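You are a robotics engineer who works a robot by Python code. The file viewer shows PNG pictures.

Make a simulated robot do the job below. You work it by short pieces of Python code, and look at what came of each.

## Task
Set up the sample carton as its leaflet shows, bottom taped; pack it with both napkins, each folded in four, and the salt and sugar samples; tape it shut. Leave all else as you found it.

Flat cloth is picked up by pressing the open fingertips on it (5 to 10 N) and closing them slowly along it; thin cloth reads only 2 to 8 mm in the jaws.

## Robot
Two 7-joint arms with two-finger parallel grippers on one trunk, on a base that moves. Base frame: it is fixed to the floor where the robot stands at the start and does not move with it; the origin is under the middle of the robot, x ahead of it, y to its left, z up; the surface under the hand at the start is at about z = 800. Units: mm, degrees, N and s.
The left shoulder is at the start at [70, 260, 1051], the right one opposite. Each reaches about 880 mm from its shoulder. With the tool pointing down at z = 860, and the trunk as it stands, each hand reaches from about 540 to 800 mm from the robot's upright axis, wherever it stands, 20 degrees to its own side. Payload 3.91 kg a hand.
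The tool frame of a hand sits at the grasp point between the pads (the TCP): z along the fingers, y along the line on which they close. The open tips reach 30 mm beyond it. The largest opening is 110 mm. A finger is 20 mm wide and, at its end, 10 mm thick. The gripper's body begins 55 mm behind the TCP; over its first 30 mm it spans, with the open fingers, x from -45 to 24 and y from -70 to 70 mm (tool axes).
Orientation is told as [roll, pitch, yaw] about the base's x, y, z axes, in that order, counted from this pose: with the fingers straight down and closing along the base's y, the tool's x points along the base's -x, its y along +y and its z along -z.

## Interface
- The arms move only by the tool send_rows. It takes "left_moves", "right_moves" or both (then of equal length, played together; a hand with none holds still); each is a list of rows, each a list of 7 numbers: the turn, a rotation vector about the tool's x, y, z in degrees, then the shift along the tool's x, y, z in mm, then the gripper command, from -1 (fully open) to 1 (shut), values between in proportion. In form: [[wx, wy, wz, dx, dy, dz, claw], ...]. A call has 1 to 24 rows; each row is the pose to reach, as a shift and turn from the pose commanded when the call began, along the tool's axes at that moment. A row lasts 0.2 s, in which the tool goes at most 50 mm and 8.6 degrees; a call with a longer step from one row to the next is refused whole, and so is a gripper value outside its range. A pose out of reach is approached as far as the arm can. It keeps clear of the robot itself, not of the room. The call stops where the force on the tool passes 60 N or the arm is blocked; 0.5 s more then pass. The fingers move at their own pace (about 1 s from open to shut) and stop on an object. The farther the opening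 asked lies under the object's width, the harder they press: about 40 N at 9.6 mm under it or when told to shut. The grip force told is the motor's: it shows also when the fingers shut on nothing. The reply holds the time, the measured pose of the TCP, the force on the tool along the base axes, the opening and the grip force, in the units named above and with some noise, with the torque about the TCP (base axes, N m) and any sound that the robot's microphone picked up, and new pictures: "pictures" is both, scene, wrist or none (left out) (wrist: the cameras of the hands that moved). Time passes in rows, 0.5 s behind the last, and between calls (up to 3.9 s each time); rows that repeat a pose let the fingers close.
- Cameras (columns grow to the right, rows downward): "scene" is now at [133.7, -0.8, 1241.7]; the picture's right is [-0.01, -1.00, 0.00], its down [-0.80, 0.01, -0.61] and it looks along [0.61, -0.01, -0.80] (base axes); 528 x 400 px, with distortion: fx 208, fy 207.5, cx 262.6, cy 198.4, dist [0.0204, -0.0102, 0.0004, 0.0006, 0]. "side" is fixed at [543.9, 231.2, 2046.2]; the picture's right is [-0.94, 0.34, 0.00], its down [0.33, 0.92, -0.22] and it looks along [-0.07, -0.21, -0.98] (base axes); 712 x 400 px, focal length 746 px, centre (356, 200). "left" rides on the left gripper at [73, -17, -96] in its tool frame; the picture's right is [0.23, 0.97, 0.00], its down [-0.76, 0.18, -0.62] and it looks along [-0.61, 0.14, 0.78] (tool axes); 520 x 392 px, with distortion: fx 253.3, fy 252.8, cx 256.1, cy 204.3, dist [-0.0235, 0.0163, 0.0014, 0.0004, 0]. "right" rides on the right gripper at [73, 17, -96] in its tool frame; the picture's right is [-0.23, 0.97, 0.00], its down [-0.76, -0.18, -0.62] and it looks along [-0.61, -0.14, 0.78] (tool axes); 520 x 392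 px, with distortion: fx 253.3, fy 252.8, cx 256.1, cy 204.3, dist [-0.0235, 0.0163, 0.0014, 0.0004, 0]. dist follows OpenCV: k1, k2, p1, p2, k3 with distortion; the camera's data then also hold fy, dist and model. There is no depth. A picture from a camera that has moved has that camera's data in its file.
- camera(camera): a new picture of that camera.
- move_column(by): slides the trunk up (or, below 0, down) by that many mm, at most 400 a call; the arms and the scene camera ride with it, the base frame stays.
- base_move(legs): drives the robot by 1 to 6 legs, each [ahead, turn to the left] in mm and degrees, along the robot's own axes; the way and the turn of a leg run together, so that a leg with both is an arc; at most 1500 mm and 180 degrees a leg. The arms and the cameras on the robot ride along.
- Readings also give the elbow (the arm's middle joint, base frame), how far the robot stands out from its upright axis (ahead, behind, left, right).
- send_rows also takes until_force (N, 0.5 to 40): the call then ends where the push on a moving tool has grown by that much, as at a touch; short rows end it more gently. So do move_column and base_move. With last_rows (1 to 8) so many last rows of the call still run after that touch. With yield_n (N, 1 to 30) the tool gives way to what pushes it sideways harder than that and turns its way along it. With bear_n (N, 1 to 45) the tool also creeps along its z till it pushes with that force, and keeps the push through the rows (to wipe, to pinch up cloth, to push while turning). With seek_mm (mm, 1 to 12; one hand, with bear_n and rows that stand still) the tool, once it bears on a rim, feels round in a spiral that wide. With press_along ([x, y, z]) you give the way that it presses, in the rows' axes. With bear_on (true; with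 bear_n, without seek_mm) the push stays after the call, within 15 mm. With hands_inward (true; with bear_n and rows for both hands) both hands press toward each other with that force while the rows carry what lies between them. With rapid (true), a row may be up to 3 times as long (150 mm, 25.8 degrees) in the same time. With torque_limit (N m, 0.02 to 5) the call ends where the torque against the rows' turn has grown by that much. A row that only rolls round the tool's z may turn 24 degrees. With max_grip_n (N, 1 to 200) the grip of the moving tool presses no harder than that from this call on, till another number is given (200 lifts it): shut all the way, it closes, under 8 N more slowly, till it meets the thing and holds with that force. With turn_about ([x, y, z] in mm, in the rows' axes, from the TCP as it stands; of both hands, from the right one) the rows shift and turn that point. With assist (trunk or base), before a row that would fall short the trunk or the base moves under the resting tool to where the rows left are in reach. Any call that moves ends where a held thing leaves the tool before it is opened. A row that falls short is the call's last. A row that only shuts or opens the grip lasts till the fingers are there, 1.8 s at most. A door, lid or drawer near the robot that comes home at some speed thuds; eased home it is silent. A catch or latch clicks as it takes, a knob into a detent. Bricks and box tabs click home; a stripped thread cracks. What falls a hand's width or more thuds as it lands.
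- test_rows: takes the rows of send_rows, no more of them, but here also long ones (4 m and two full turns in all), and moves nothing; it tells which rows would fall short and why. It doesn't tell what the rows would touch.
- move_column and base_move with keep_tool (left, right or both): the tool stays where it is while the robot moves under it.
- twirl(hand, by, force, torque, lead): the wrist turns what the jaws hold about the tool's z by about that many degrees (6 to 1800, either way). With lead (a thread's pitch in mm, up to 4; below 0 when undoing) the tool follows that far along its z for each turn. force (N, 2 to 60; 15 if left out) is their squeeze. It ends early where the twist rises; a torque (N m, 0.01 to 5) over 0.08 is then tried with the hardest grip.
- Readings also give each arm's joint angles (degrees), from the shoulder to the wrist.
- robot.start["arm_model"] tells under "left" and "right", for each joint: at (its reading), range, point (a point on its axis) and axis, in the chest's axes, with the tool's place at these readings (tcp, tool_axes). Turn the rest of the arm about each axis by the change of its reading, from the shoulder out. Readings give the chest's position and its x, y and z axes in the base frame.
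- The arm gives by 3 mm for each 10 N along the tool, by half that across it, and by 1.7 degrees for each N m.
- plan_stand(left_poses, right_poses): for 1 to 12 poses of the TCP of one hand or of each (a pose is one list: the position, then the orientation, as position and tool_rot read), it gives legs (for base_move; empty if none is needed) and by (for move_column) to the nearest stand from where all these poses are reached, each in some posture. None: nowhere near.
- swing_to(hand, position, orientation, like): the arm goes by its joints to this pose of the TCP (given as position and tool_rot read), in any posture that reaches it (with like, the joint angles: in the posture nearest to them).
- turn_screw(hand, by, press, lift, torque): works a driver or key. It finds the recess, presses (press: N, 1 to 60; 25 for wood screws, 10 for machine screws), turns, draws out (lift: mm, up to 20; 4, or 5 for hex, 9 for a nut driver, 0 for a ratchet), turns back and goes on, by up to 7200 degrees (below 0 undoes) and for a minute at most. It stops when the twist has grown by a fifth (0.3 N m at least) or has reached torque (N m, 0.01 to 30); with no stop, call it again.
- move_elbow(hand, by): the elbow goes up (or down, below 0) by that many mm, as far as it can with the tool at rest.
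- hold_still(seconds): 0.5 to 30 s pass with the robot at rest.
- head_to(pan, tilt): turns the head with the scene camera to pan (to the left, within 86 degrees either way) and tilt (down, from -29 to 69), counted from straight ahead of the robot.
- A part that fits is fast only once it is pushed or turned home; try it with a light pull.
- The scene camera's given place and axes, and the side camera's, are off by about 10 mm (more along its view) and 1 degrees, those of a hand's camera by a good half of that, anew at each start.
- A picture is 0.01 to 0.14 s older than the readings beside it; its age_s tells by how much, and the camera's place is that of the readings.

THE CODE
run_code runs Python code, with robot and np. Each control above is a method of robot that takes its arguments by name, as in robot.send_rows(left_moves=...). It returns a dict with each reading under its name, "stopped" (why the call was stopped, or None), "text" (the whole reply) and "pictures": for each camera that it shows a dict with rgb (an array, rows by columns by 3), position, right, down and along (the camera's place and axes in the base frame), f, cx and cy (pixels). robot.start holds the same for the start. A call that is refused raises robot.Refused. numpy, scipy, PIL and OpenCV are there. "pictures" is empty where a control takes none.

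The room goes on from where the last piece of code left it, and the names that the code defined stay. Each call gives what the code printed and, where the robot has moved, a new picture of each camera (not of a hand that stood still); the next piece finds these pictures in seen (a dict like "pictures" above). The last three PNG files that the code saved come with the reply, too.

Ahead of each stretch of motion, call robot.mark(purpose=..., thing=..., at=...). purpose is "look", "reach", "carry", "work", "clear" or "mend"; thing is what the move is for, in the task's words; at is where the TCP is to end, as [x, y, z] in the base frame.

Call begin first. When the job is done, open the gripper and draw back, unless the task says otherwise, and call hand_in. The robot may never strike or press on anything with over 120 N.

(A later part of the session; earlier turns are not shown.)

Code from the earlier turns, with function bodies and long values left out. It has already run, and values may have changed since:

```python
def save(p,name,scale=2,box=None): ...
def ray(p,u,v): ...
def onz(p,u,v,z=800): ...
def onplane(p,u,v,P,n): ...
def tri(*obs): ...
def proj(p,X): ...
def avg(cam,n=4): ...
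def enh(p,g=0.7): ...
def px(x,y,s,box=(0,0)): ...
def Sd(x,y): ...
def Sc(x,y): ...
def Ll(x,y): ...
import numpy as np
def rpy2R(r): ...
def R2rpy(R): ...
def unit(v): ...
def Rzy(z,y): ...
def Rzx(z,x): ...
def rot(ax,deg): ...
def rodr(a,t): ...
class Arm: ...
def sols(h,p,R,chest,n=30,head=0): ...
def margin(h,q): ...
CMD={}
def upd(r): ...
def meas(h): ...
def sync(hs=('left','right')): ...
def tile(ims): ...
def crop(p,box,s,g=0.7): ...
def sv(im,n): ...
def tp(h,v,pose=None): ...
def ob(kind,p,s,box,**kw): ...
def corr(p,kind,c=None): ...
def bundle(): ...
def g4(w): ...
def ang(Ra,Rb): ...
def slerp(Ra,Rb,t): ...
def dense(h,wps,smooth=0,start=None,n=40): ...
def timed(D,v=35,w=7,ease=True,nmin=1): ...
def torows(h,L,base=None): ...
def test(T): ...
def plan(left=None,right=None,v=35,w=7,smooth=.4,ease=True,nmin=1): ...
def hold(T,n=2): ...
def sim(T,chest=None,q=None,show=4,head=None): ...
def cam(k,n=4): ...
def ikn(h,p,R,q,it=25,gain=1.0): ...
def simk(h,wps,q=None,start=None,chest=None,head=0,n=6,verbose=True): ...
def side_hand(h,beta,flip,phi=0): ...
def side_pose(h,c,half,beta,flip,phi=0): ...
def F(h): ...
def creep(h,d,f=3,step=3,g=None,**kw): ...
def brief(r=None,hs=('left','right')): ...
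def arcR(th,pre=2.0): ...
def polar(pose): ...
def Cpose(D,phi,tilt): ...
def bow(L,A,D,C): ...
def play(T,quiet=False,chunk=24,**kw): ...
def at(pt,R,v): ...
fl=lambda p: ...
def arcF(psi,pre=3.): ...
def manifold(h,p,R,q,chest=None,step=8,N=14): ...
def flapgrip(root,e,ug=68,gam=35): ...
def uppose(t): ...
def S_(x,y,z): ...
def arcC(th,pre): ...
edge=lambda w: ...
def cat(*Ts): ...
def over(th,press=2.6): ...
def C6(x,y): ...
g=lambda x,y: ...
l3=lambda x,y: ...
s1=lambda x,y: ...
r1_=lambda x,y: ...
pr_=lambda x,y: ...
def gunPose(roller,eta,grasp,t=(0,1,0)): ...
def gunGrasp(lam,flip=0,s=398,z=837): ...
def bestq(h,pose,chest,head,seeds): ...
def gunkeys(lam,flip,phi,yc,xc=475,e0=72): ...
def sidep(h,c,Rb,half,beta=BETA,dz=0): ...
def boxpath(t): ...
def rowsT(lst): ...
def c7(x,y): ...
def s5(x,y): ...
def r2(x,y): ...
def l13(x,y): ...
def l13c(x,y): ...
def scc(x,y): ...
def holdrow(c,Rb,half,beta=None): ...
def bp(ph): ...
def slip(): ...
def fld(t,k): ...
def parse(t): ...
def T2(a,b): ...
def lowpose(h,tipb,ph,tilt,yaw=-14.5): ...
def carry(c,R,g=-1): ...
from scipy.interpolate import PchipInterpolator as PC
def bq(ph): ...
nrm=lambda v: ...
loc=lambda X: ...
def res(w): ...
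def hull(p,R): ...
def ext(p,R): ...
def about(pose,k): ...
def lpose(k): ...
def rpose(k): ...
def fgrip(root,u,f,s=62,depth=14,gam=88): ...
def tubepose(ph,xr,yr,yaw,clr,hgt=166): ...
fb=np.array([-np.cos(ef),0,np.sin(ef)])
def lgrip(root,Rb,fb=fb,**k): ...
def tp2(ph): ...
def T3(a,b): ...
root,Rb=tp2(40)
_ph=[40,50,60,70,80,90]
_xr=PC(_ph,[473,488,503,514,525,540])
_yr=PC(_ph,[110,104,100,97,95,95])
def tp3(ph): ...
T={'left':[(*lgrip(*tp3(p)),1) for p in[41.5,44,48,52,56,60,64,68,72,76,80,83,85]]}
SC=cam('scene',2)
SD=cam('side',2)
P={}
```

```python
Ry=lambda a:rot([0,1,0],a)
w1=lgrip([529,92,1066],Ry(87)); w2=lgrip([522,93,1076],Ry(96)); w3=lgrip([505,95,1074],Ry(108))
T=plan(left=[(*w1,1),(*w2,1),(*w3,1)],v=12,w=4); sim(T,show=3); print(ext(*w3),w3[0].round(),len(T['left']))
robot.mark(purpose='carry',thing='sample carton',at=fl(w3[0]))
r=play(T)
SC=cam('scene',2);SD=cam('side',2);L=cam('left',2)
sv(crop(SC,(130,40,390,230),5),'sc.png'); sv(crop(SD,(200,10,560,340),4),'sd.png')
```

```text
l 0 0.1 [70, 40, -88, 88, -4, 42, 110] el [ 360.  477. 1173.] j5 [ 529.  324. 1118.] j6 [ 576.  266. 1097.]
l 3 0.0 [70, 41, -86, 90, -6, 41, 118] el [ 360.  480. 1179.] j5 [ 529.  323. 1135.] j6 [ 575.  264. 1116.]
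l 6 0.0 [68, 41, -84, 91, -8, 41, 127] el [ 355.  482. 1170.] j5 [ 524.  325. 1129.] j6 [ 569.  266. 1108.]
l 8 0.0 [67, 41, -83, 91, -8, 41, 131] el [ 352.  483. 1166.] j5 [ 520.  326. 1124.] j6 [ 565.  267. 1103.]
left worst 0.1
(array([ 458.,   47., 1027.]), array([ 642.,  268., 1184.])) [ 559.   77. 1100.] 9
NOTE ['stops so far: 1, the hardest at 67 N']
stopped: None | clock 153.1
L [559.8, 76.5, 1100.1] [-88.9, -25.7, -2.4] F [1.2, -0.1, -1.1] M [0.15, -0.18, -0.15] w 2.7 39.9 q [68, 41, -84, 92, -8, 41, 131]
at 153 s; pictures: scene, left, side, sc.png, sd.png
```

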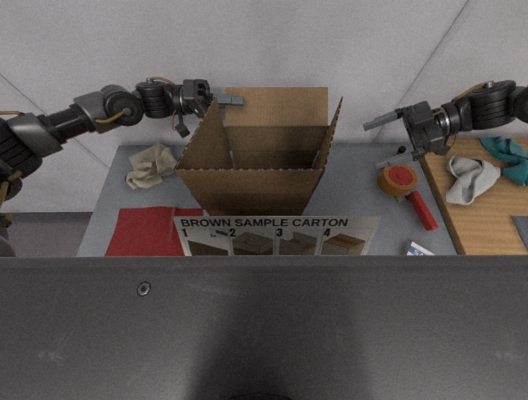

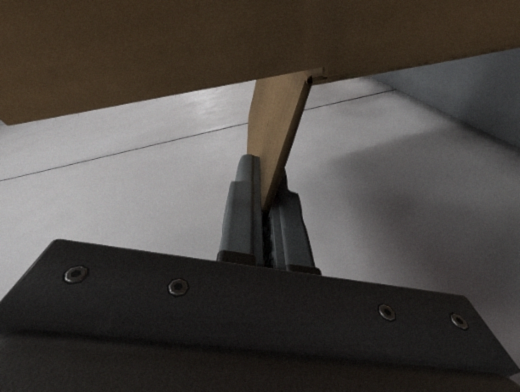

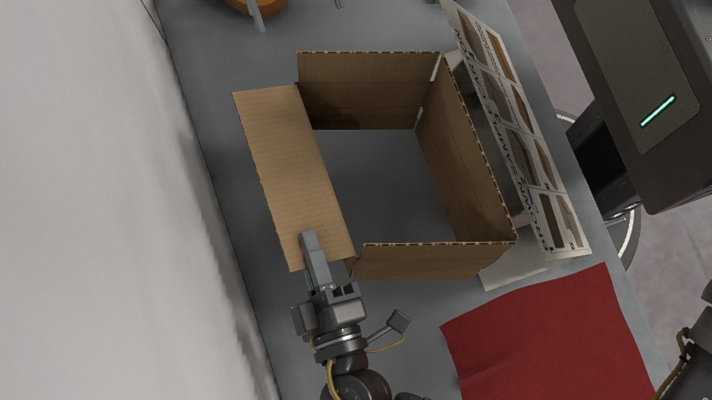

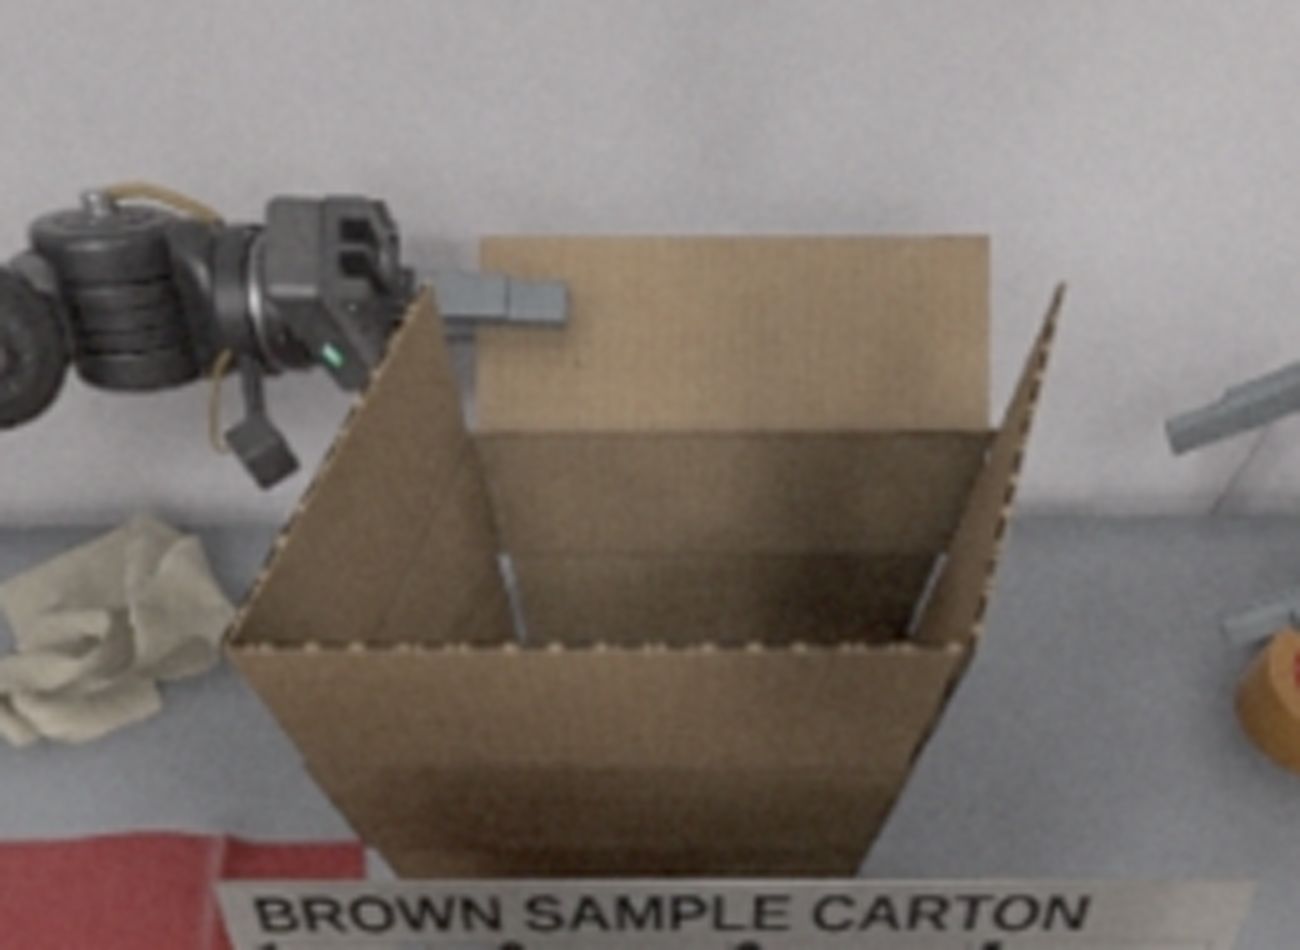

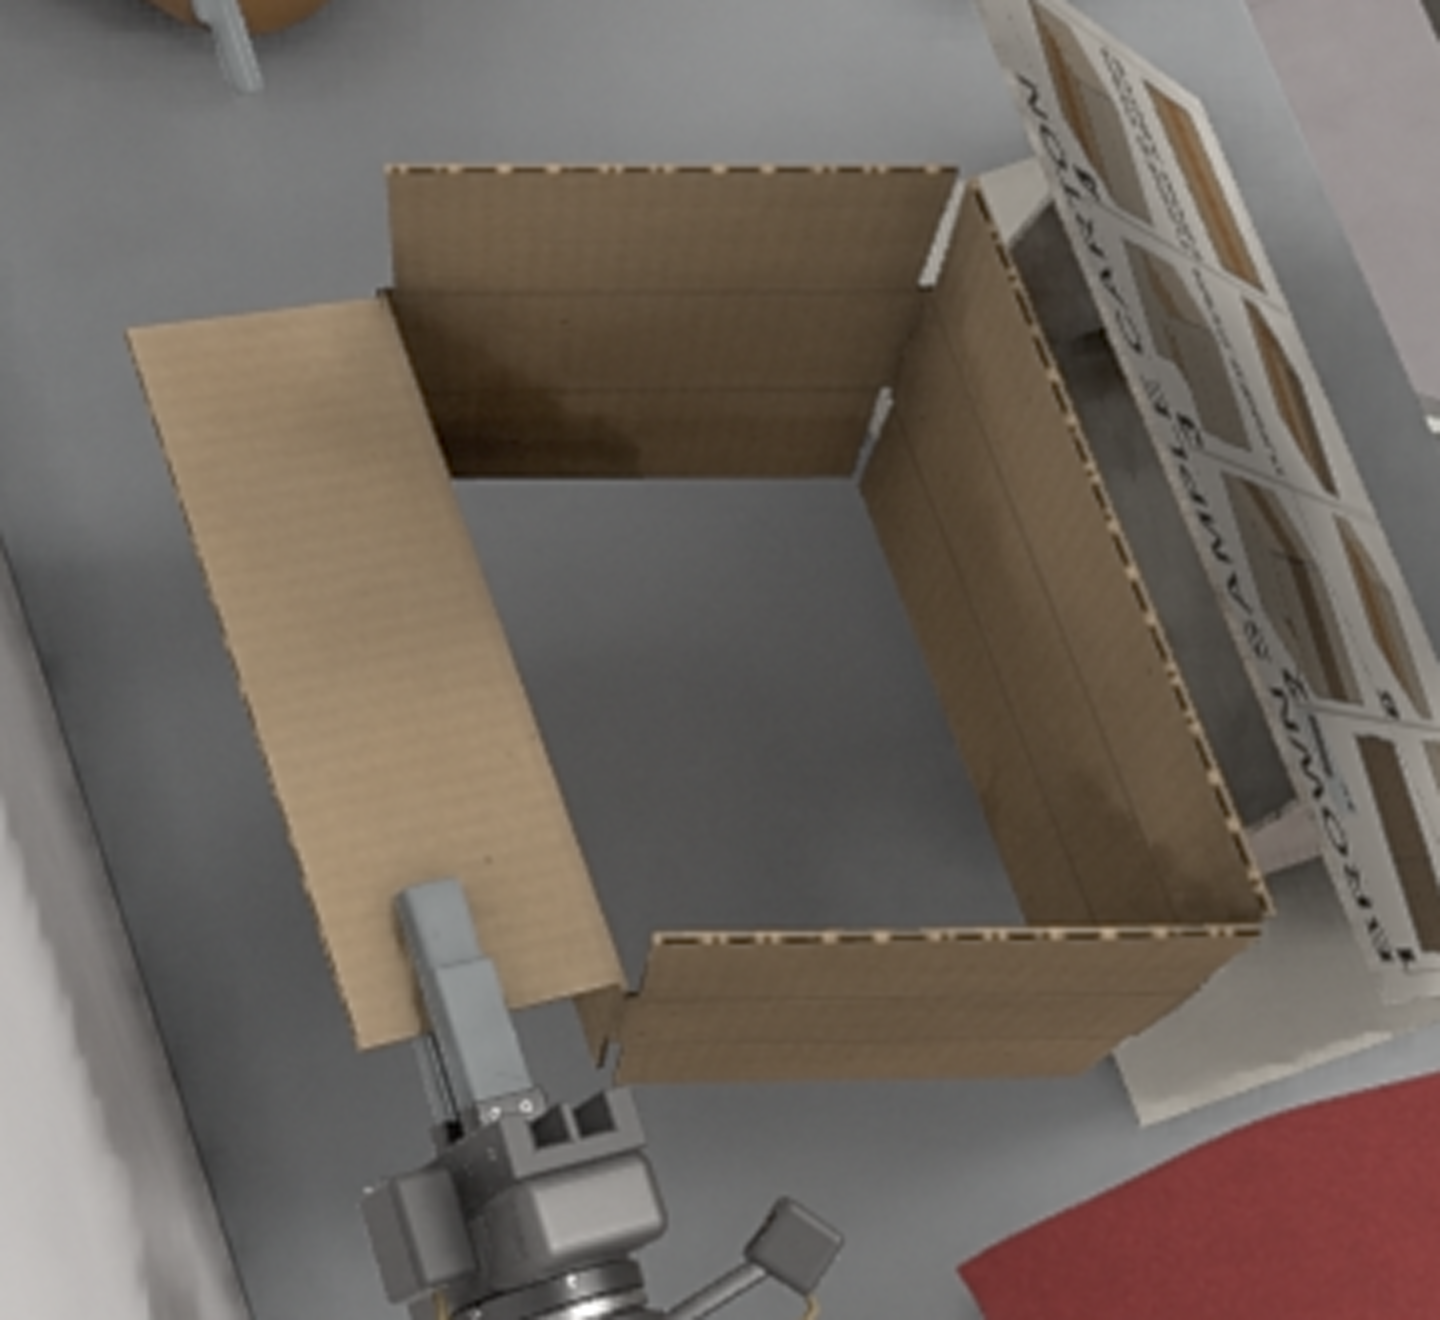

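```python
def T3(a,b): return tri((SC,*px(*a,5,(130,40))),(SD,*px(*b,4,(200,10))))
P={}
for n,a,b in[('tipR',(990,235),(127,329)),('shortL far',(428,285),(654,937)),('shortR far',(1062,282),(386,168)),('shortL near',(226,640),(1262,931)),('shortR near',(978,636),(960,171)),('near L',(228,649),(1271,914)),('near R',(966,651),(973,184)),('rootR',(990,430),(384,300)),('rootL',(480,431),(620,984)),('low crease L',(503,553),(611,1040))]:
    X,e=T3(a,b); print(n,X,e); P[n]=X
print(P['shortL near']-P['shortL far'],P['shortR near']-P['shortR far'],P['near L']-P['near R'])
print('root by hand',CMD['left'][0]-60*(Ry(108)@fb)+[0,18,0])
```

```text
tipR [ 587.1 -162.4 1114.5] [0.4, 0.4]
shortL far [ 494.4   96.7 1163.5] [0.1, 0.1]
shortR far [ 490.6 -165.3 1163.1] [0.5, 0.5]
shortL near [ 321.9  154.6 1156.9] [1.9, 1.9]
shortR near [ 318.1 -105.9 1159.9] [2.1, 2.1]
near L [ 317.3  151.5 1158.7] [1.1, 1.1]
near R [ 314.8 -102.2 1155.7] [2.4, 2.4]
rootR [ 501.5 -161.3 1071.4] [0.4, 0.4]
rootL [ 505.4   92.5 1071.7] [0.9, 0.9]
low crease L [511.2  96.3 970.6] [0.4, 0.4]
[-172.5   57.9   -6.6] [-172.5   59.4   -3.2] [  2.5 253.7   3. ]
root by hand [ 505.   95. 1074.]
at 153 s; pictures: none, as the robot has not moved
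```

```python
Rz=lambda a:rot([0,0,1],a)
w1=lgrip([515,97,1040],Rz(-2)@Ry(110)); w2=lgrip([520,98,1010],Rz(-3)@Ry(110))
T=plan(left=[(*w1,1),(*w2,1)],v=16); print(ext(*w2))
robot.mark(purpose='carry',thing='sample carton',at=fl(w2[0]+[0,0,-12]))
r=play(T)
r=creep('left',[0,0,-22],f=3,step=3)
print('root',(meas('left')[0]-60*(Rz(-3)@Ry(110)@fb)+Rz(-3)@[0,18,0]).round(1))
```

```text
(array([477.,  45., 961.]), array([ 663.,  271., 1118.]))
NOTE ['stops so far: 1, the hardest at 67 N']
stopped: None | clock 154.7
L [573.9, 76.6, 1033.8] [-88.7, -23.4, -5.1] F [0.9, -0.1, -1.2] M [0.14, -0.2, -0.1] w 2.7 39.8 q [64, 36, -86, 79, -9, 50, 126]
NOTE ['stops so far: 1, the hardest at 67 N']
stopped: stopped in row 7 (left hand): the force on the tool changed by as much as was asked; the commanded pose now lies on the row's line, as far along as the tool got | clock 156.6
L [575.0, 76.4, 1020.9] [-89.4, -23.3, -5.1] F [0.8, 0.2, 0.9] M [0.09, -0.03, -0.12] w 2.7 40.1 q [63, 35, -87, 76, -9, 52, 125]
root [521.   97.3 997. ]
at 157 s; pictures: scene, left, side
```

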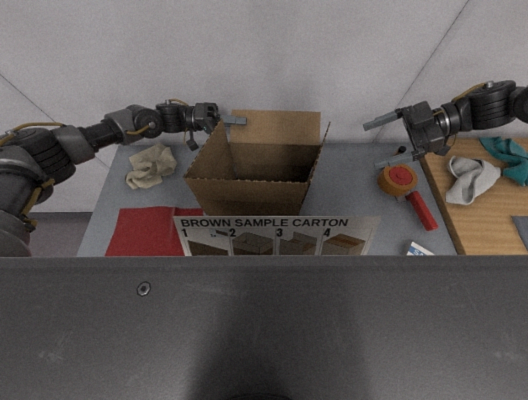

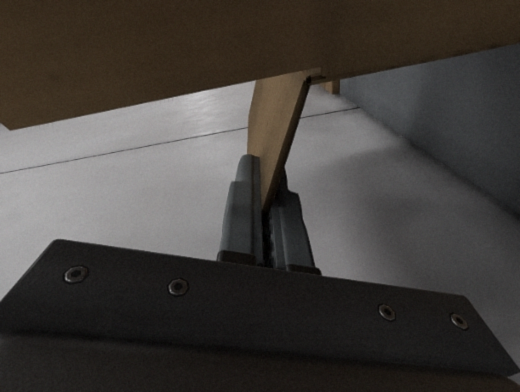

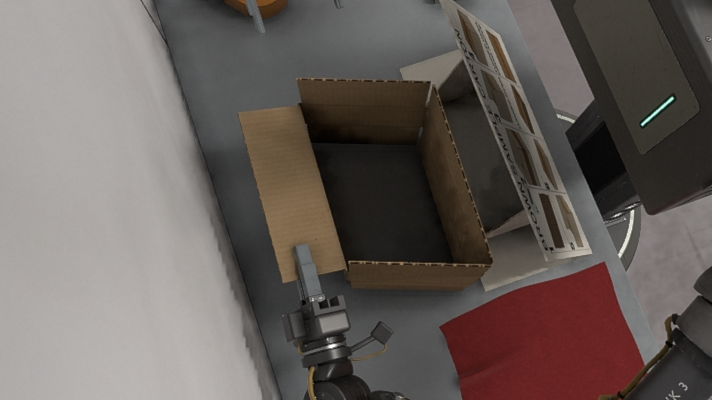

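```python
sync()
def farflap(O,psi,delta): return lgrip(O,Rz(psi)@Ry(delta+43.5))
O=np.array([550,110,997.6]); PSI=-5
def B(x,y,z): return O+Rz(PSI)@np.array([x,y,z],float)
def vhand(tip,lean=0,fwd=0,psi=None,cam=(0,1,0)):
    """hand pointing down, tip end centre at tip; lean: points toward +y; fwd: points toward +x; cam: side of the camera"""
    R=Rz(PSI if psi is None else psi)@rot([1,0,0],lean)@Ry(-fwd)@Rzx([0,0,-1],cam); return np.array(tip,float)-30*R[:,2],R
YR=-258.5
Lw=[(*farflap([528,101,998],-3.5,48),1),(*farflap([541,106,998],-4.5,28),1),(*farflap(O,PSI,12),1)]
pr,Rr=CMD['right']; tgt=vhand(B(-75,YR-22,72),lean=18)
Rw=[(pr+[0,15,15],slerp(Rr,tgt[1],.33),-.35),(tgt[0]+[0,-40,8],slerp(Rr,tgt[1],.75),.5),(*tgt,1)]
T=plan(left=Lw,right=Rw,v=25,w=5.5); q=sim(T,show=4); print([ext(*w[:2])[1][0] for w in T['left']])
def rarc(a): return vhand(B(-75-18*np.clip((a-50)/50,0,1),YR+70*np.sin(np.radians(a)),71*np.cos(np.radians(a))),lean=18*np.clip(1-a/100,0,1))
simk('right',[rarc(a) for a in(0,45,90,145)],q=q['right'],start=tgt)
robot.mark(purpose='reach',thing='short flap of the sample carton',at=fl(tgt[0]))
r=play(T)
SC=cam('scene',2);SD=cam('side',2);R_=cam('right',2)
sv(crop(SC,(130,40,390,230),5),'sc.png'); sv(crop(SD,(200,0,560,340),4),'sd.png')
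```

```text
l 0 0.0 [63, 35, -87, 76, -9, 52, 125] el [ 365.  449. 1132.] j5 [ 543.  318. 1056.] j6 [ 591.  266. 1023.]
l 4 0.0 [64, 35, -88, 78, -7, 51, 120] el [ 365.  453. 1138.] j5 [ 542.  319. 1061.] j6 [ 590.  267. 1031.]
l 8 0.0 [66, 36, -90, 79, -5, 51, 114] el [ 366.  457. 1145.] j5 [ 540.  321. 1067.] j6 [ 589.  269. 1038.]
l 12 0.0 [67, 37, -91, 80, -4, 50, 109] el [ 366.  461. 1151.] j5 [ 539.  323. 1072.] j6 [ 588.  270. 1044.]
l 16 0.0 [68, 37, -92, 81, -2, 50, 104] el [ 367.  463. 1156.] j5 [ 538.  325. 1076.] j6 [ 587.  272. 1048.]
l 20 0.0 [69, 38, -94, 81, -1, 50, 99] el [ 367.  466. 1161.] j5 [ 537.  327. 1079.] j6 [ 586.  273. 1052.]
l 24 0.0 [70, 38, -95, 82, 0, 50, 95] el [ 367.  468. 1165.] j5 [ 536.  329. 1081.] j6 [ 585.  275. 1056.]
l 28 0.0 [71, 39, -97, 83, 2, 50, 88] el [ 366.  472. 1171.] j5 [ 533.  332. 1084.] j6 [ 582.  277. 1060.]
l 32 0.0 [72, 39, -98, 84, 4, 49, 82] el [ 365.  476. 1175.] j5 [ 529.  335. 1086.] j6 [ 579.  280. 1062.]
l 33 0.0 [72, 39, -99, 85, 4, 49, 81] el [ 365.  476. 1176.] j5 [ 529.  335. 1086.] j6 [ 579.  280. 1063.]
left worst 0.0
r 0 0.1 [93, 69, -108, 108, -33, 39, 51] el [ 231. -604. 1279.] j5 [ 424. -485. 1219.] j6 [ 463. -450. 1162.]
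r 4 0.0 [97, 65, -111, 105, -38, 45, 30] el [ 257. -590. 1292.] j5 [ 450. -470. 1234.] j6 [ 485. -440. 1172.]
r 8 0.0 [103, 59, -115, 103, -43, 48, 8] el [ 284. -572. 1313.] j5 [ 473. -446. 1254.] j6 [ 505. -422. 1187.]
r 12 0.0 [108, 54, -119, 103, -47, 49, -11] el [ 307. -551. 1339.] j5 [ 486. -414. 1277.] j6 [ 516. -393. 1208.]
r 16 0.0 [113, 49, -122, 105, -48, 46, -28] el [ 323. -529. 1367.] j5 [ 488. -376. 1301.] j6 [ 517. -359. 1231.]
r 20 0.0 [117, 45, -124, 110, -49, 41, -43] el [ 333. -508. 1394.] j5 [ 480. -339. 1325.] j6 [ 508. -321. 1255.]
r 24 0.2 [120, 41, -125, 114, -48, 34, -58] el [ 339. -490. 1416.] j5 [ 465. -307. 1343.] j6 [ 492. -289. 1272.]
r 28 0.2 [122, 38, -124, 119, -47, 25, -71] el [ 345. -472. 1433.] j5 [ 445. -276. 1351.] j6 [ 470. -256. 1281.]
r 32 0.1 [123, 35, -124, 124, -45, 15, -84] el [ 351. -457. 1441.] j5 [ 427. -255. 1350.] j6 [ 447. -233. 1279.]
r 33 0.0 [123, 35, -124, 125, -45, 14, -85] el [ 351. -456. 1441.] j5 [ 425. -254. 1350.] j6 [ 445. -231. 1279.]
right worst 0.2
[np.float64(664.0), np.float64(664.0), np.float64(663.0), np.float64(663.0), np.float64(662.0), np.float64(661.0), np.float64(660.0), np.float64(661.0), np.float64(662.0), np.float64(662.0), np.float64(663.0), np.float64(663.0), np.float64(663.0), np.float64(663.0), np.float64(664.0), np.float64(664.0), np.float64(664.0), np.float64(664.0), np.float64(664.0), np.float64(664.0), np.float64(664.0), np.float64(663.0), np.float64(663.0), np.float64(663.0), np.float64(662.0), np.float64(661.0), np.float64(660.0), np.float64(659.0), np.float64(658.0), np.float64(656.0), np.float64(654.0), np.float64(653.0), np.float64(651.0), np.float64(651.0)]
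  r 1 err 0 marg 20 [112, 35, -107, 124, -59, 12, -84] el [ 375. -456. 1394.] j5 [ 429. -232. 1349.] j6 [ 447. -209. 1278.]
  r 2 err 0 marg 21 [113, 20, -111, 118, -59, 11, -77] el [ 410. -365. 1412.] j5 [ 437. -144. 1339.] j6 [ 454. -129. 1265.]
  r 3 err 0 marg 23 [110, 9, -115, 114, -61, 9, -72] el [ 430. -294. 1393.] j5 [ 432.  -82. 1294.] j6 [ 444.  -77. 1218.]
  r 4 err 0 marg 22 [102, 11, -118, 114, -62, 1, -75] el [ 441. -307. 1346.] j5 [ 437. -100. 1237.] j6 [ 438.  -99. 1159.]
NOTE ['stops so far: 1, the hardest at 67 N']
NOTE ['stops so far: 1, the hardest at 67 N']
stopped: None | clock 164.3
L [559.9, 91.2, 1056.8] [-82.1, -77.4, -13.4] F [0.7, -0.6, 0.6] M [-0.29, 0.37, -0.17] w 2.7 40.0 q [71, 39, -98, 84, 3, 50, 81]
R [449.3, -171.8, 1098.1] [0.2, 18.1, -94.9] F [0.3, 0.2, -0.1] M [-0.04, 0.03, 0.01] w 0.0 30.8 q [123, 35, -124, 125, -46, 13, -85]
at 164 s; pictures: scene, right, left, side, sc.png, sd.png
```

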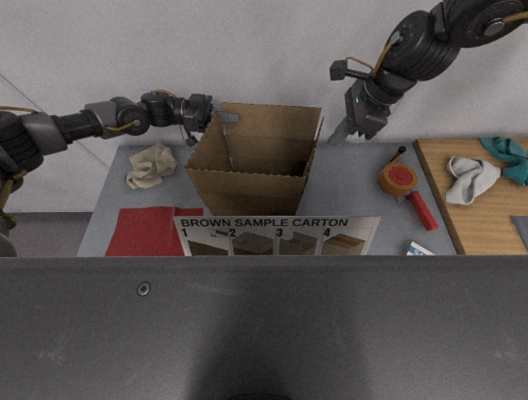

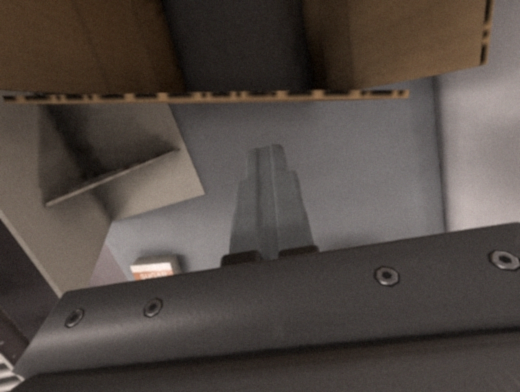

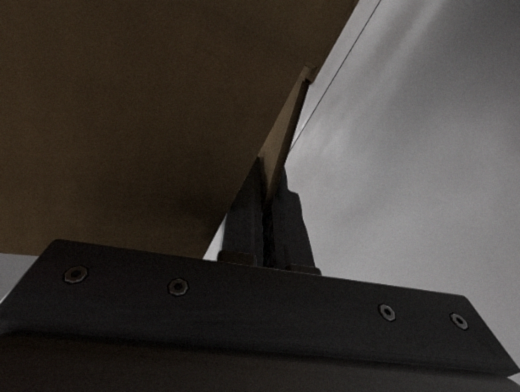

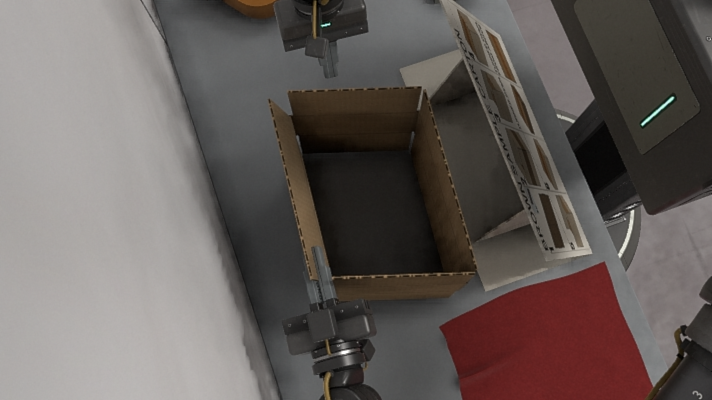

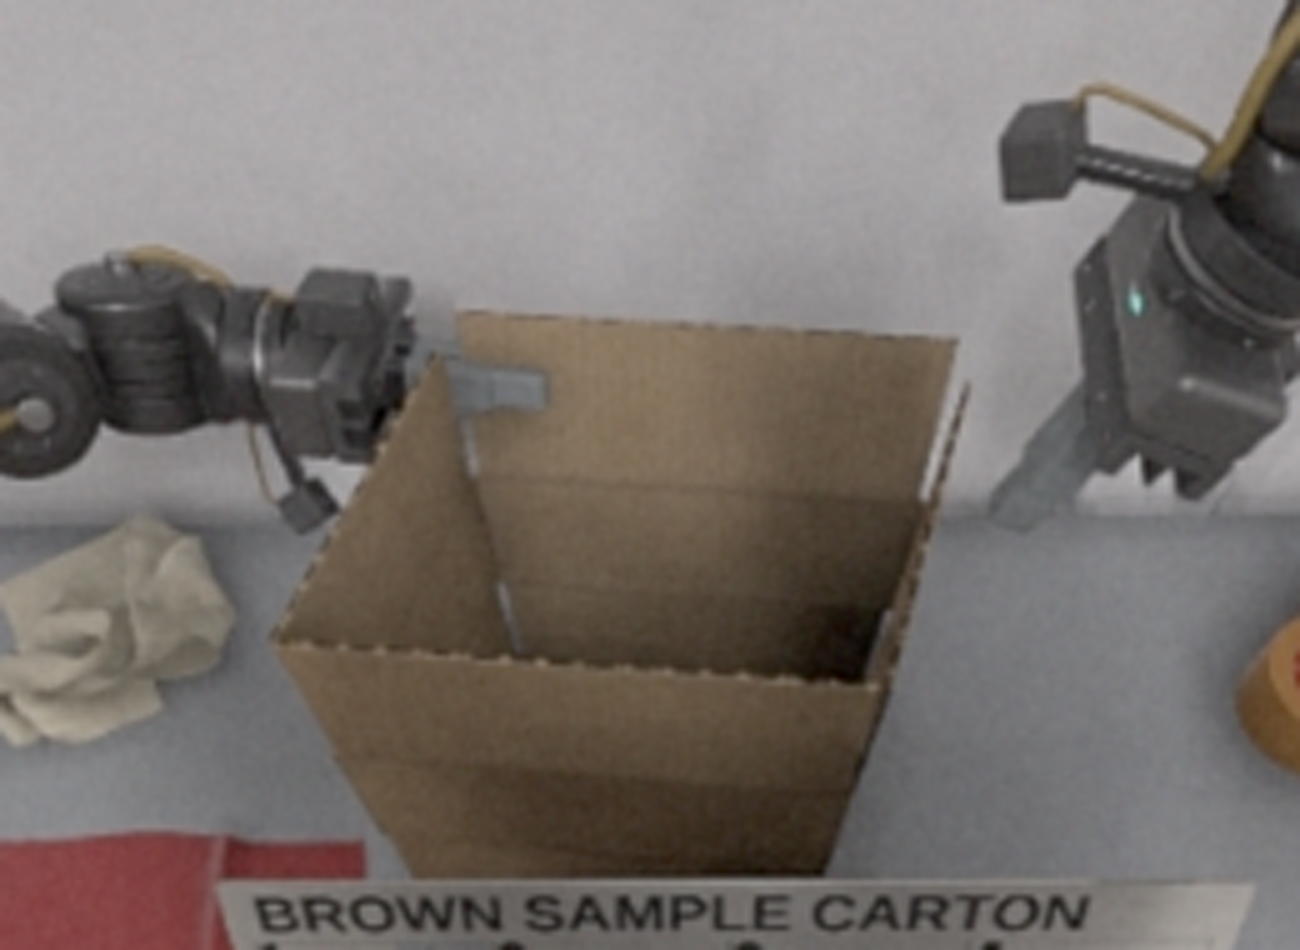

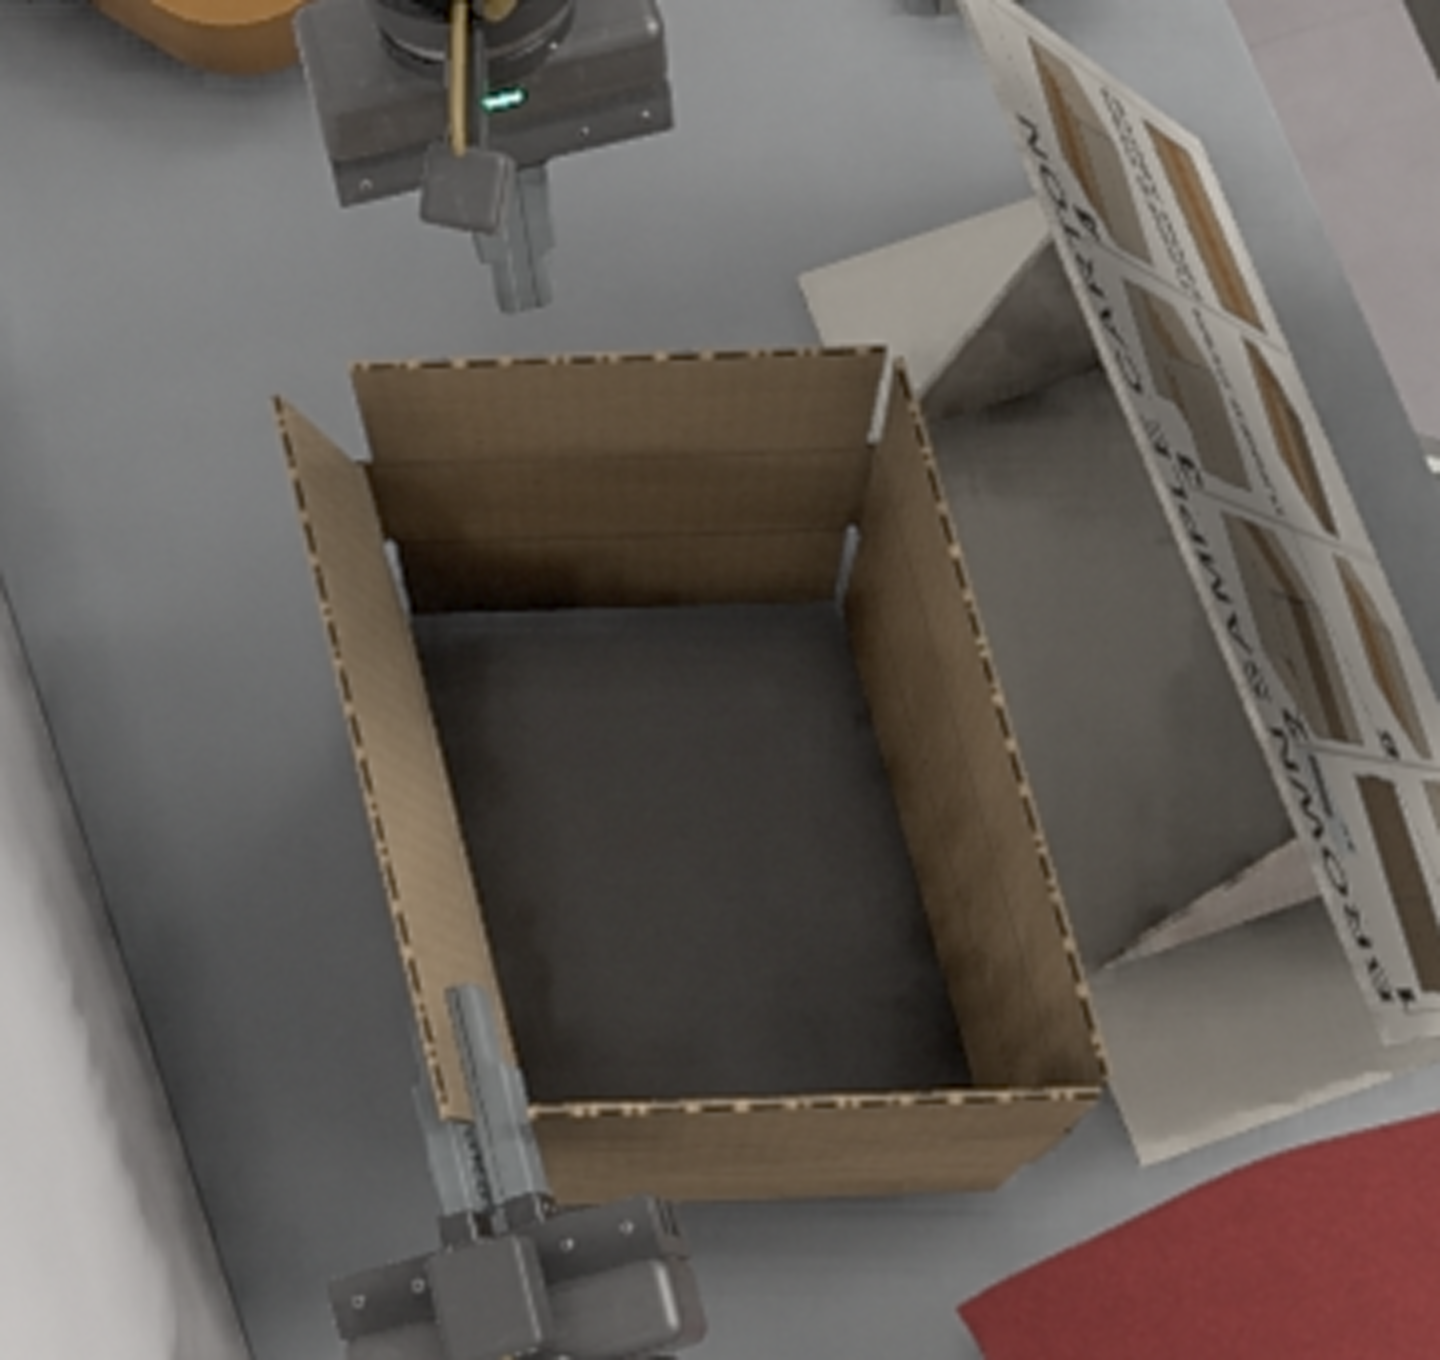

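```python
def T3(a,b): return tri((SC,*px(*a,5,(130,40))),(SD,*px(*b,4,(200,0))))
Lc=lambda X:(Rz(PSI).T@(np.array(X)-O)).round(1)
P={}
for n,a,b in[('tipR',(957,339),(276,397)),('tipL',(457,312),(445,1115)),('shortL far',(441,353),(530,1110)),('shortR far',(968,383),(353,366)),('shortL near',(274,635),(1100,1094)),('shortR near',(886,678),(885,348)),('near L',(276,644),(1104,1078)),('near R',(878,685),(900,358)),('rootR',(920,502),(364,463))]:
    X,e=T3(a,b); print(n,X,e,Lc(X)); P[n]=X
for n,q in[('bot near R',(842,604)),('bot far R',(415,612)),('bot near L',(1000,1188))]: print(n,Lc(onz(SD,*px(*q,4,(200,0)),800)))
```

```text
tipR [ 543.5 -146.2 1090.3] [0.0, 0.0] [  15.9 -255.8   92.7]
tipL [ 568.8  104.7 1090. ] [0.0, 0.0] [19.2 -3.6 92.4]
shortL far [ 542.7  111.7 1087.2] [0.4, 0.4] [-7.4  1.1 89.6]
shortR far [ 515.3 -148.4 1088.6] [0.1, 0.1] [ -12.  -260.4   91. ]
shortL near [ 369.4  168.2 1091.5] [1.8, 1.8] [-185.    42.2   93.9]
shortR near [ 343.5  -90.9 1094.2] [0.0, 0.0] [-188.2 -218.1   96.6]
near L [ 365.5  165.2 1091.6] [0.2, 0.2] [-188.6   38.9   94. ]
near R [ 340.   -86.5 1094.1] [0.7, 0.7] [-192.1 -214.1   96.5]
rootR [ 520.8 -145.6  999.1] [1.1, 1.1] [  -6.8 -257.2    1.5]
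bot near R [-190.7 -214.8 -197.6]
bot far R [ -10.1 -259.  -197.6]
bot near L [-186.    45.8 -197.6]
at 164 s; pictures: none, as the robot has not moved
```

```python
sync(('right',))
YR=-259.5
def rarc(a): return vhand(B(-78-20*np.clip((a-50)/50,0,1),YR+70*np.sin(np.radians(a)),71*np.cos(np.radians(a))),lean=18*np.clip(1-a/100,0,1))
As=np.r_[-8,np.arange(0,141,7.)]
T={'right':[(*rarc(a),1) for a in As],'left':[(*farflap(O,PSI,12+4*min(1,(i+1)/4)),1) for i in range(len(As))]}
robot.mark(purpose='work',thing='short flap of the sample carton',at=fl(T['right'][-1][0]))
r=play(T,until_force=11)
print('tip',Lc(tp('right',[0,0,30])))
SC=cam('scene',2);SD=cam('side',2);R_=cam('right',2)
sv(crop(SC,(130,40,390,230),5),'sc.png'); sv(crop(SD,(200,0,560,340),4),'sd.png')
```

```text
NOTE ['stops so far: 1, the hardest at 67 N']
stopped: stopped in row 12 (right hand): the force on the tool changed by as much as was asked; the commanded pose now lies on the row's line, as far along as the tool got | clock 169.1
R [453.1, -85.7, 1067.5] [0.5, 6.8, -95.3] F [1.1, -2.5, 3.6] M [-0.06, 0.01, -0.04] w 0.0 31.3 q [119, 13, -121, 117, -50, 13, -73]
L [562.9, 91.8, 1055.3] [-84.3, -73.3, -12.0] F [1.3, 1.7, -0.6] M [0.0, 0.14, -0.27] w 2.7 40.0 q [71, 39, -97, 83, 2, 51, 84]
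tip [ -79.2 -199.9   40.1]
at 169 s; pictures: scene, right, left, side, sc.png, sd.png
```

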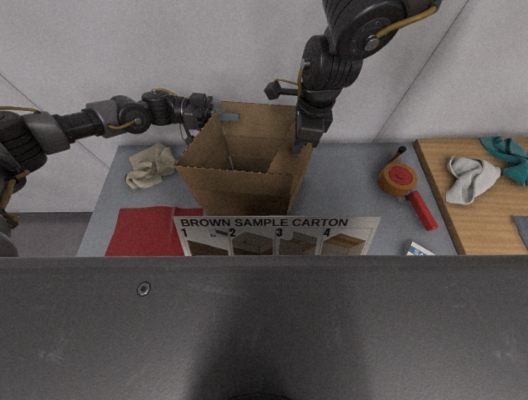

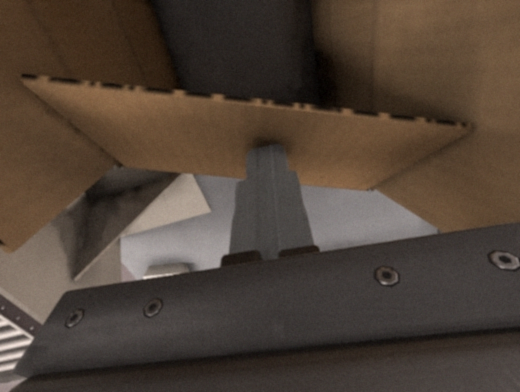

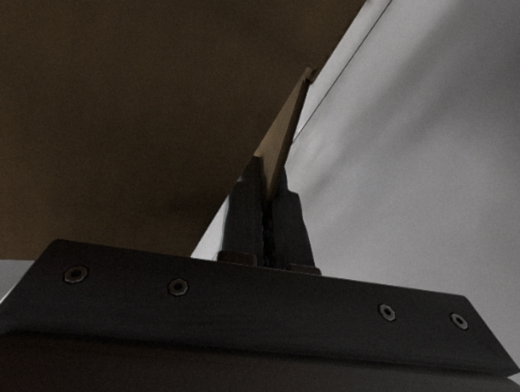

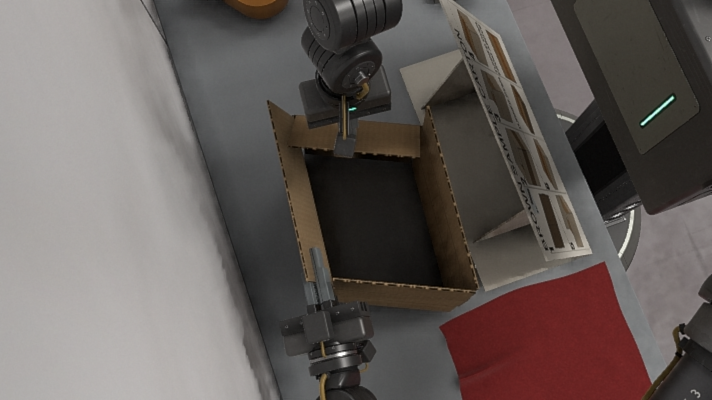

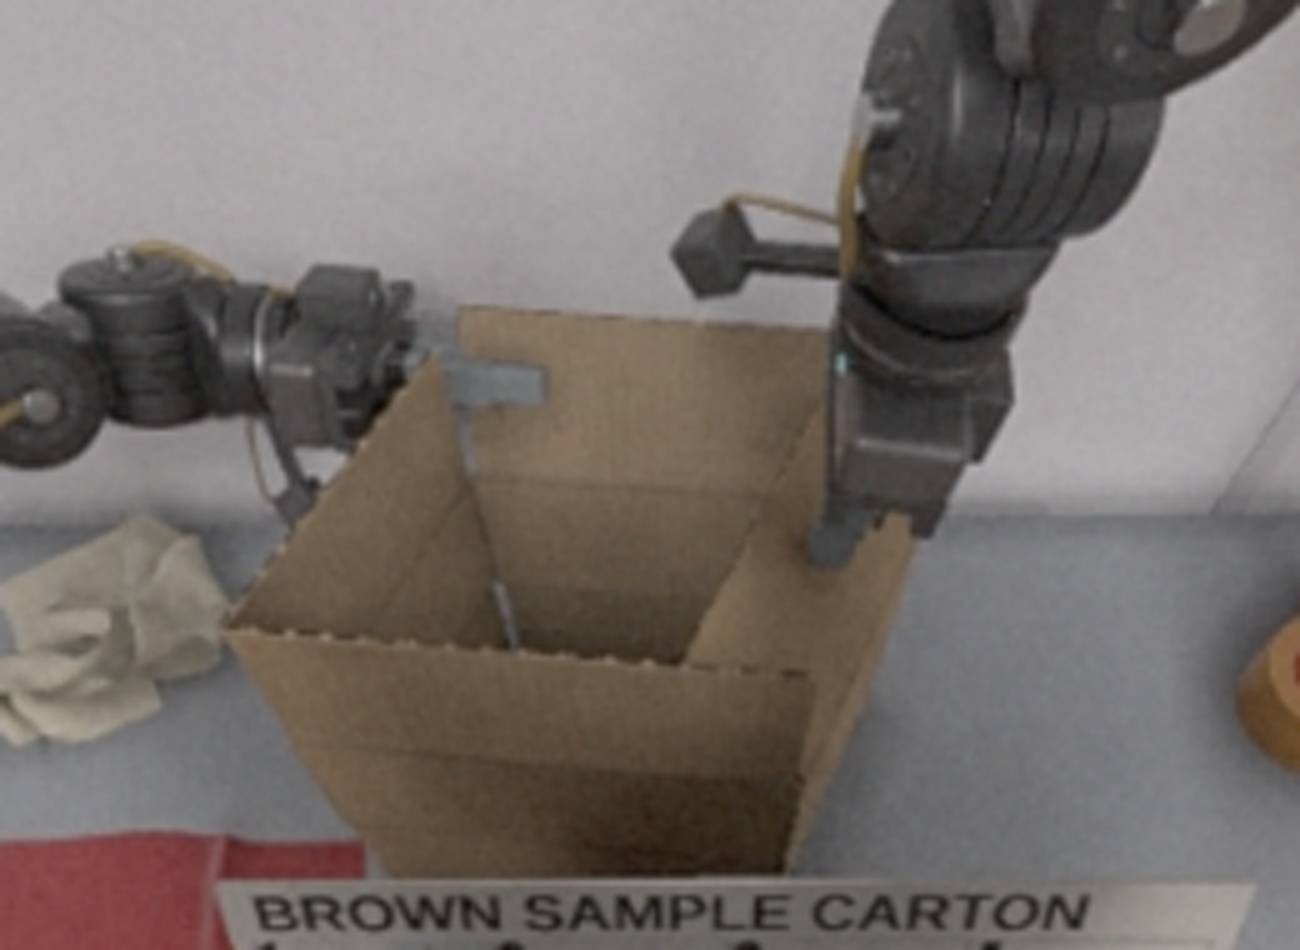

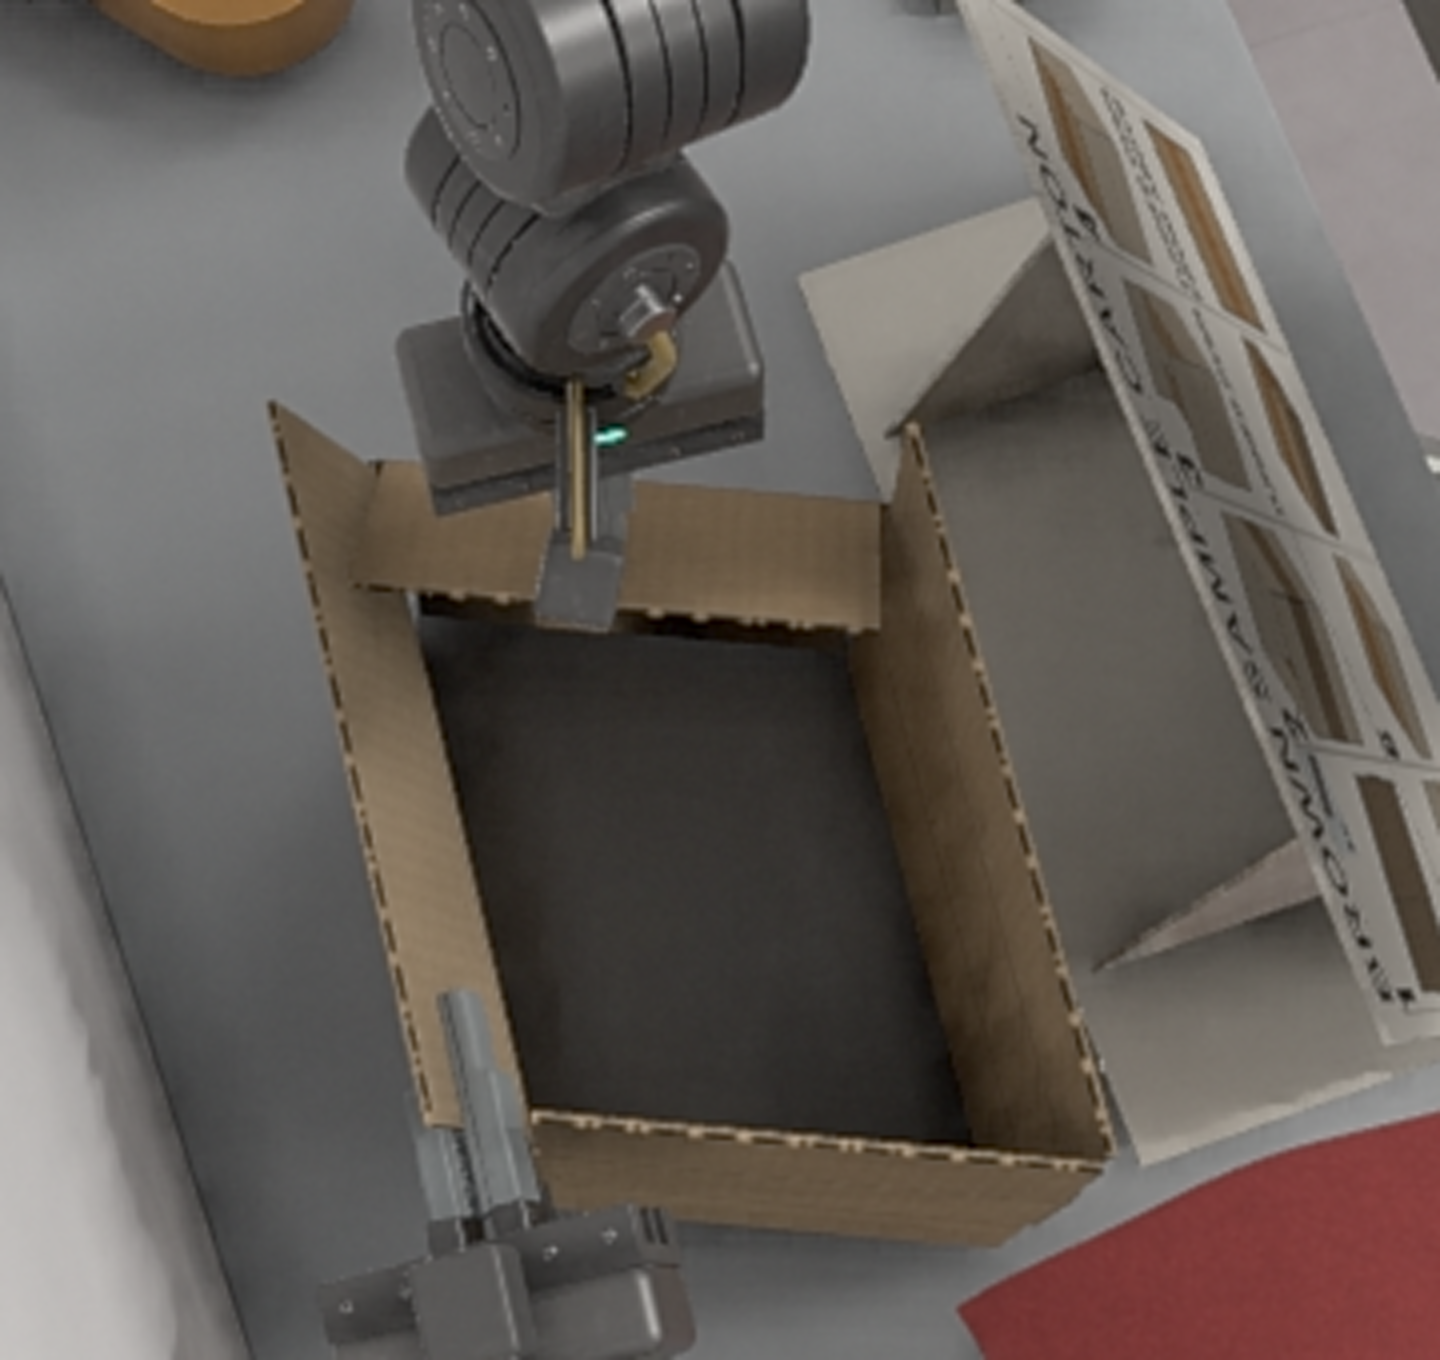

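```python
sync(('right',))
YL=1.5
tips=[((-84,-203,75),7),((-110,-150,122),7),((-140,10,128),10),((-150,78,112),10),((-150,80,58),10)]
Rw=[(*vhand(B(*t),lean=l),1) for t,l in tips]
T=plan(right=Rw,left=[(*farflap(O,PSI,20),1)]*len(Rw),v=32,w=6); q=sim(T,show=4)
fold=[((-150,45,54),9),((-150,5,50),7),((-148,-24,44),5),((-138,-48,32),3),((-118,-66,14),1),((-108,-70,-5),0),((-106,-64,-28),0),((-105,-52,-47),0),((-105,-40,-58),0)]
Fw=[(*vhand(B(*t),lean=l),1) for t,l in fold]
simk('right',Fw,q=q['right'],start=Rw[-1][:2]); print(test({'right':T['right']+Fw[::2]}) if len(T['right'])<=19 else test(T))
```

```text
l 0 0.0 [71, 39, -96, 83, 2, 51, 85] el [ 366.  471. 1171.] j5 [ 535.  334. 1085.] j6 [ 586.  280. 1061.]
l 4 0.0 [70, 38, -96, 82, 1, 51, 87] el [ 367.  470. 1170.] j5 [ 537.  333. 1085.] j6 [ 588.  279. 1060.]
l 8 0.0 [70, 38, -96, 82, 1, 51, 87] el [ 367.  470. 1170.] j5 [ 537.  333. 1085.] j6 [ 588.  279. 1060.]
l 12 0.0 [70, 38, -96, 82, 1, 51, 87] el [ 367.  470. 1170.] j5 [ 537.  333. 1085.] j6 [ 588.  279. 1060.]
l 13 0.0 [70, 38, -96, 82, 1, 51, 87] el [ 367.  470. 1170.] j5 [ 537.  333. 1085.] j6 [ 588.  279. 1060.]
left worst 0.0
r 0 0.2 [121, 14, -121, 118, -50, 14, -72] el [ 399. -325. 1455.] j5 [ 428. -122. 1342.] j6 [ 448. -109. 1268.]
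r 4 0.0 [127, 5, -112, 114, -51, 24, -63] el [ 378. -267. 1499.] j5 [ 393.  -53. 1405.] j6 [ 423.  -33. 1337.]
r 8 0.0 [126, -10, -107, 99, -50, 27, -58] el [ 371. -164. 1488.] j5 [ 377.   55. 1405.] j6 [ 410.   82. 1340.]
r 12 16.0 [112, -20, -101, 84, -62, 19, -66] el [ 392. -103. 1403.] j5 [ 385.  126. 1353.] j6 [ 409.  148. 1283.]
r 13 17.1 [110, -20, -101, 84, -63, 17, -66] el [ 396. -103. 1391.] j5 [ 387.  126. 1342.] j6 [ 409.  147. 1270.]
right worst 17.1
  r 1 err 10 marg 3 [112, -19, -103, 89, -61, 17, -63] el [ 395. -111. 1405.] j5 [ 379.  113. 1340.] j6 [ 401.  134. 1269.]
  r 2 err 0 marg 5 [114, -14, -105, 97, -60, 17, -60] el [ 402. -137. 1415.] j5 [ 377.   83. 1338.] j6 [ 399.  101. 1266.]
  r 3 err 0 marg 9 [114, -12, -106, 101, -61, 16, -60] el [ 407. -153. 1416.] j5 [ 378.   64. 1334.] j6 [ 399.   80. 1261.]
  r 4 err 0 marg 11 [113, -10, -108, 102, -61, 16, -61] el [ 412. -165. 1412.] j5 [ 387.   50. 1323.] j6 [ 407.   63. 1249.]
  r 5 err 0 marg 13 [111, -9, -111, 100, -61, 16, -65] el [ 418. -171. 1402.] j5 [ 406.   42. 1306.] j6 [ 426.   51. 1232.]
  r 6 err 0 marg 14 [108, -9, -112, 98, -63, 15, -68] el [ 424. -170. 1383.] j5 [ 418.   44. 1288.] j6 [ 436.   50. 1213.]
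  r 7 err 0 marg 13 [105, -10, -113, 95, -64, 12, -70] el [ 428. -163. 1359.] j5 [ 423.   51. 1265.] j6 [ 439.   55. 1190.]
  r 8 err 0 marg 10 [102, -13, -113, 91, -64, 11, -71] el [ 428. -151. 1341.] j5 [ 426.   64. 1247.] j6 [ 441.   67. 1171.]
  r 9 err 0 marg 9 [99, -14, -113, 88, -65, 10, -73] el [ 427. -140. 1326.] j5 [ 429.   76. 1236.] j6 [ 442.   79. 1160.]
TEST 19 rows: every row is in reach
{'stopped': None, 'text': 'every row is in reach', 'every row is in reach': '', 'pictures': {}}
at 169 s; pictures: scene, side
```

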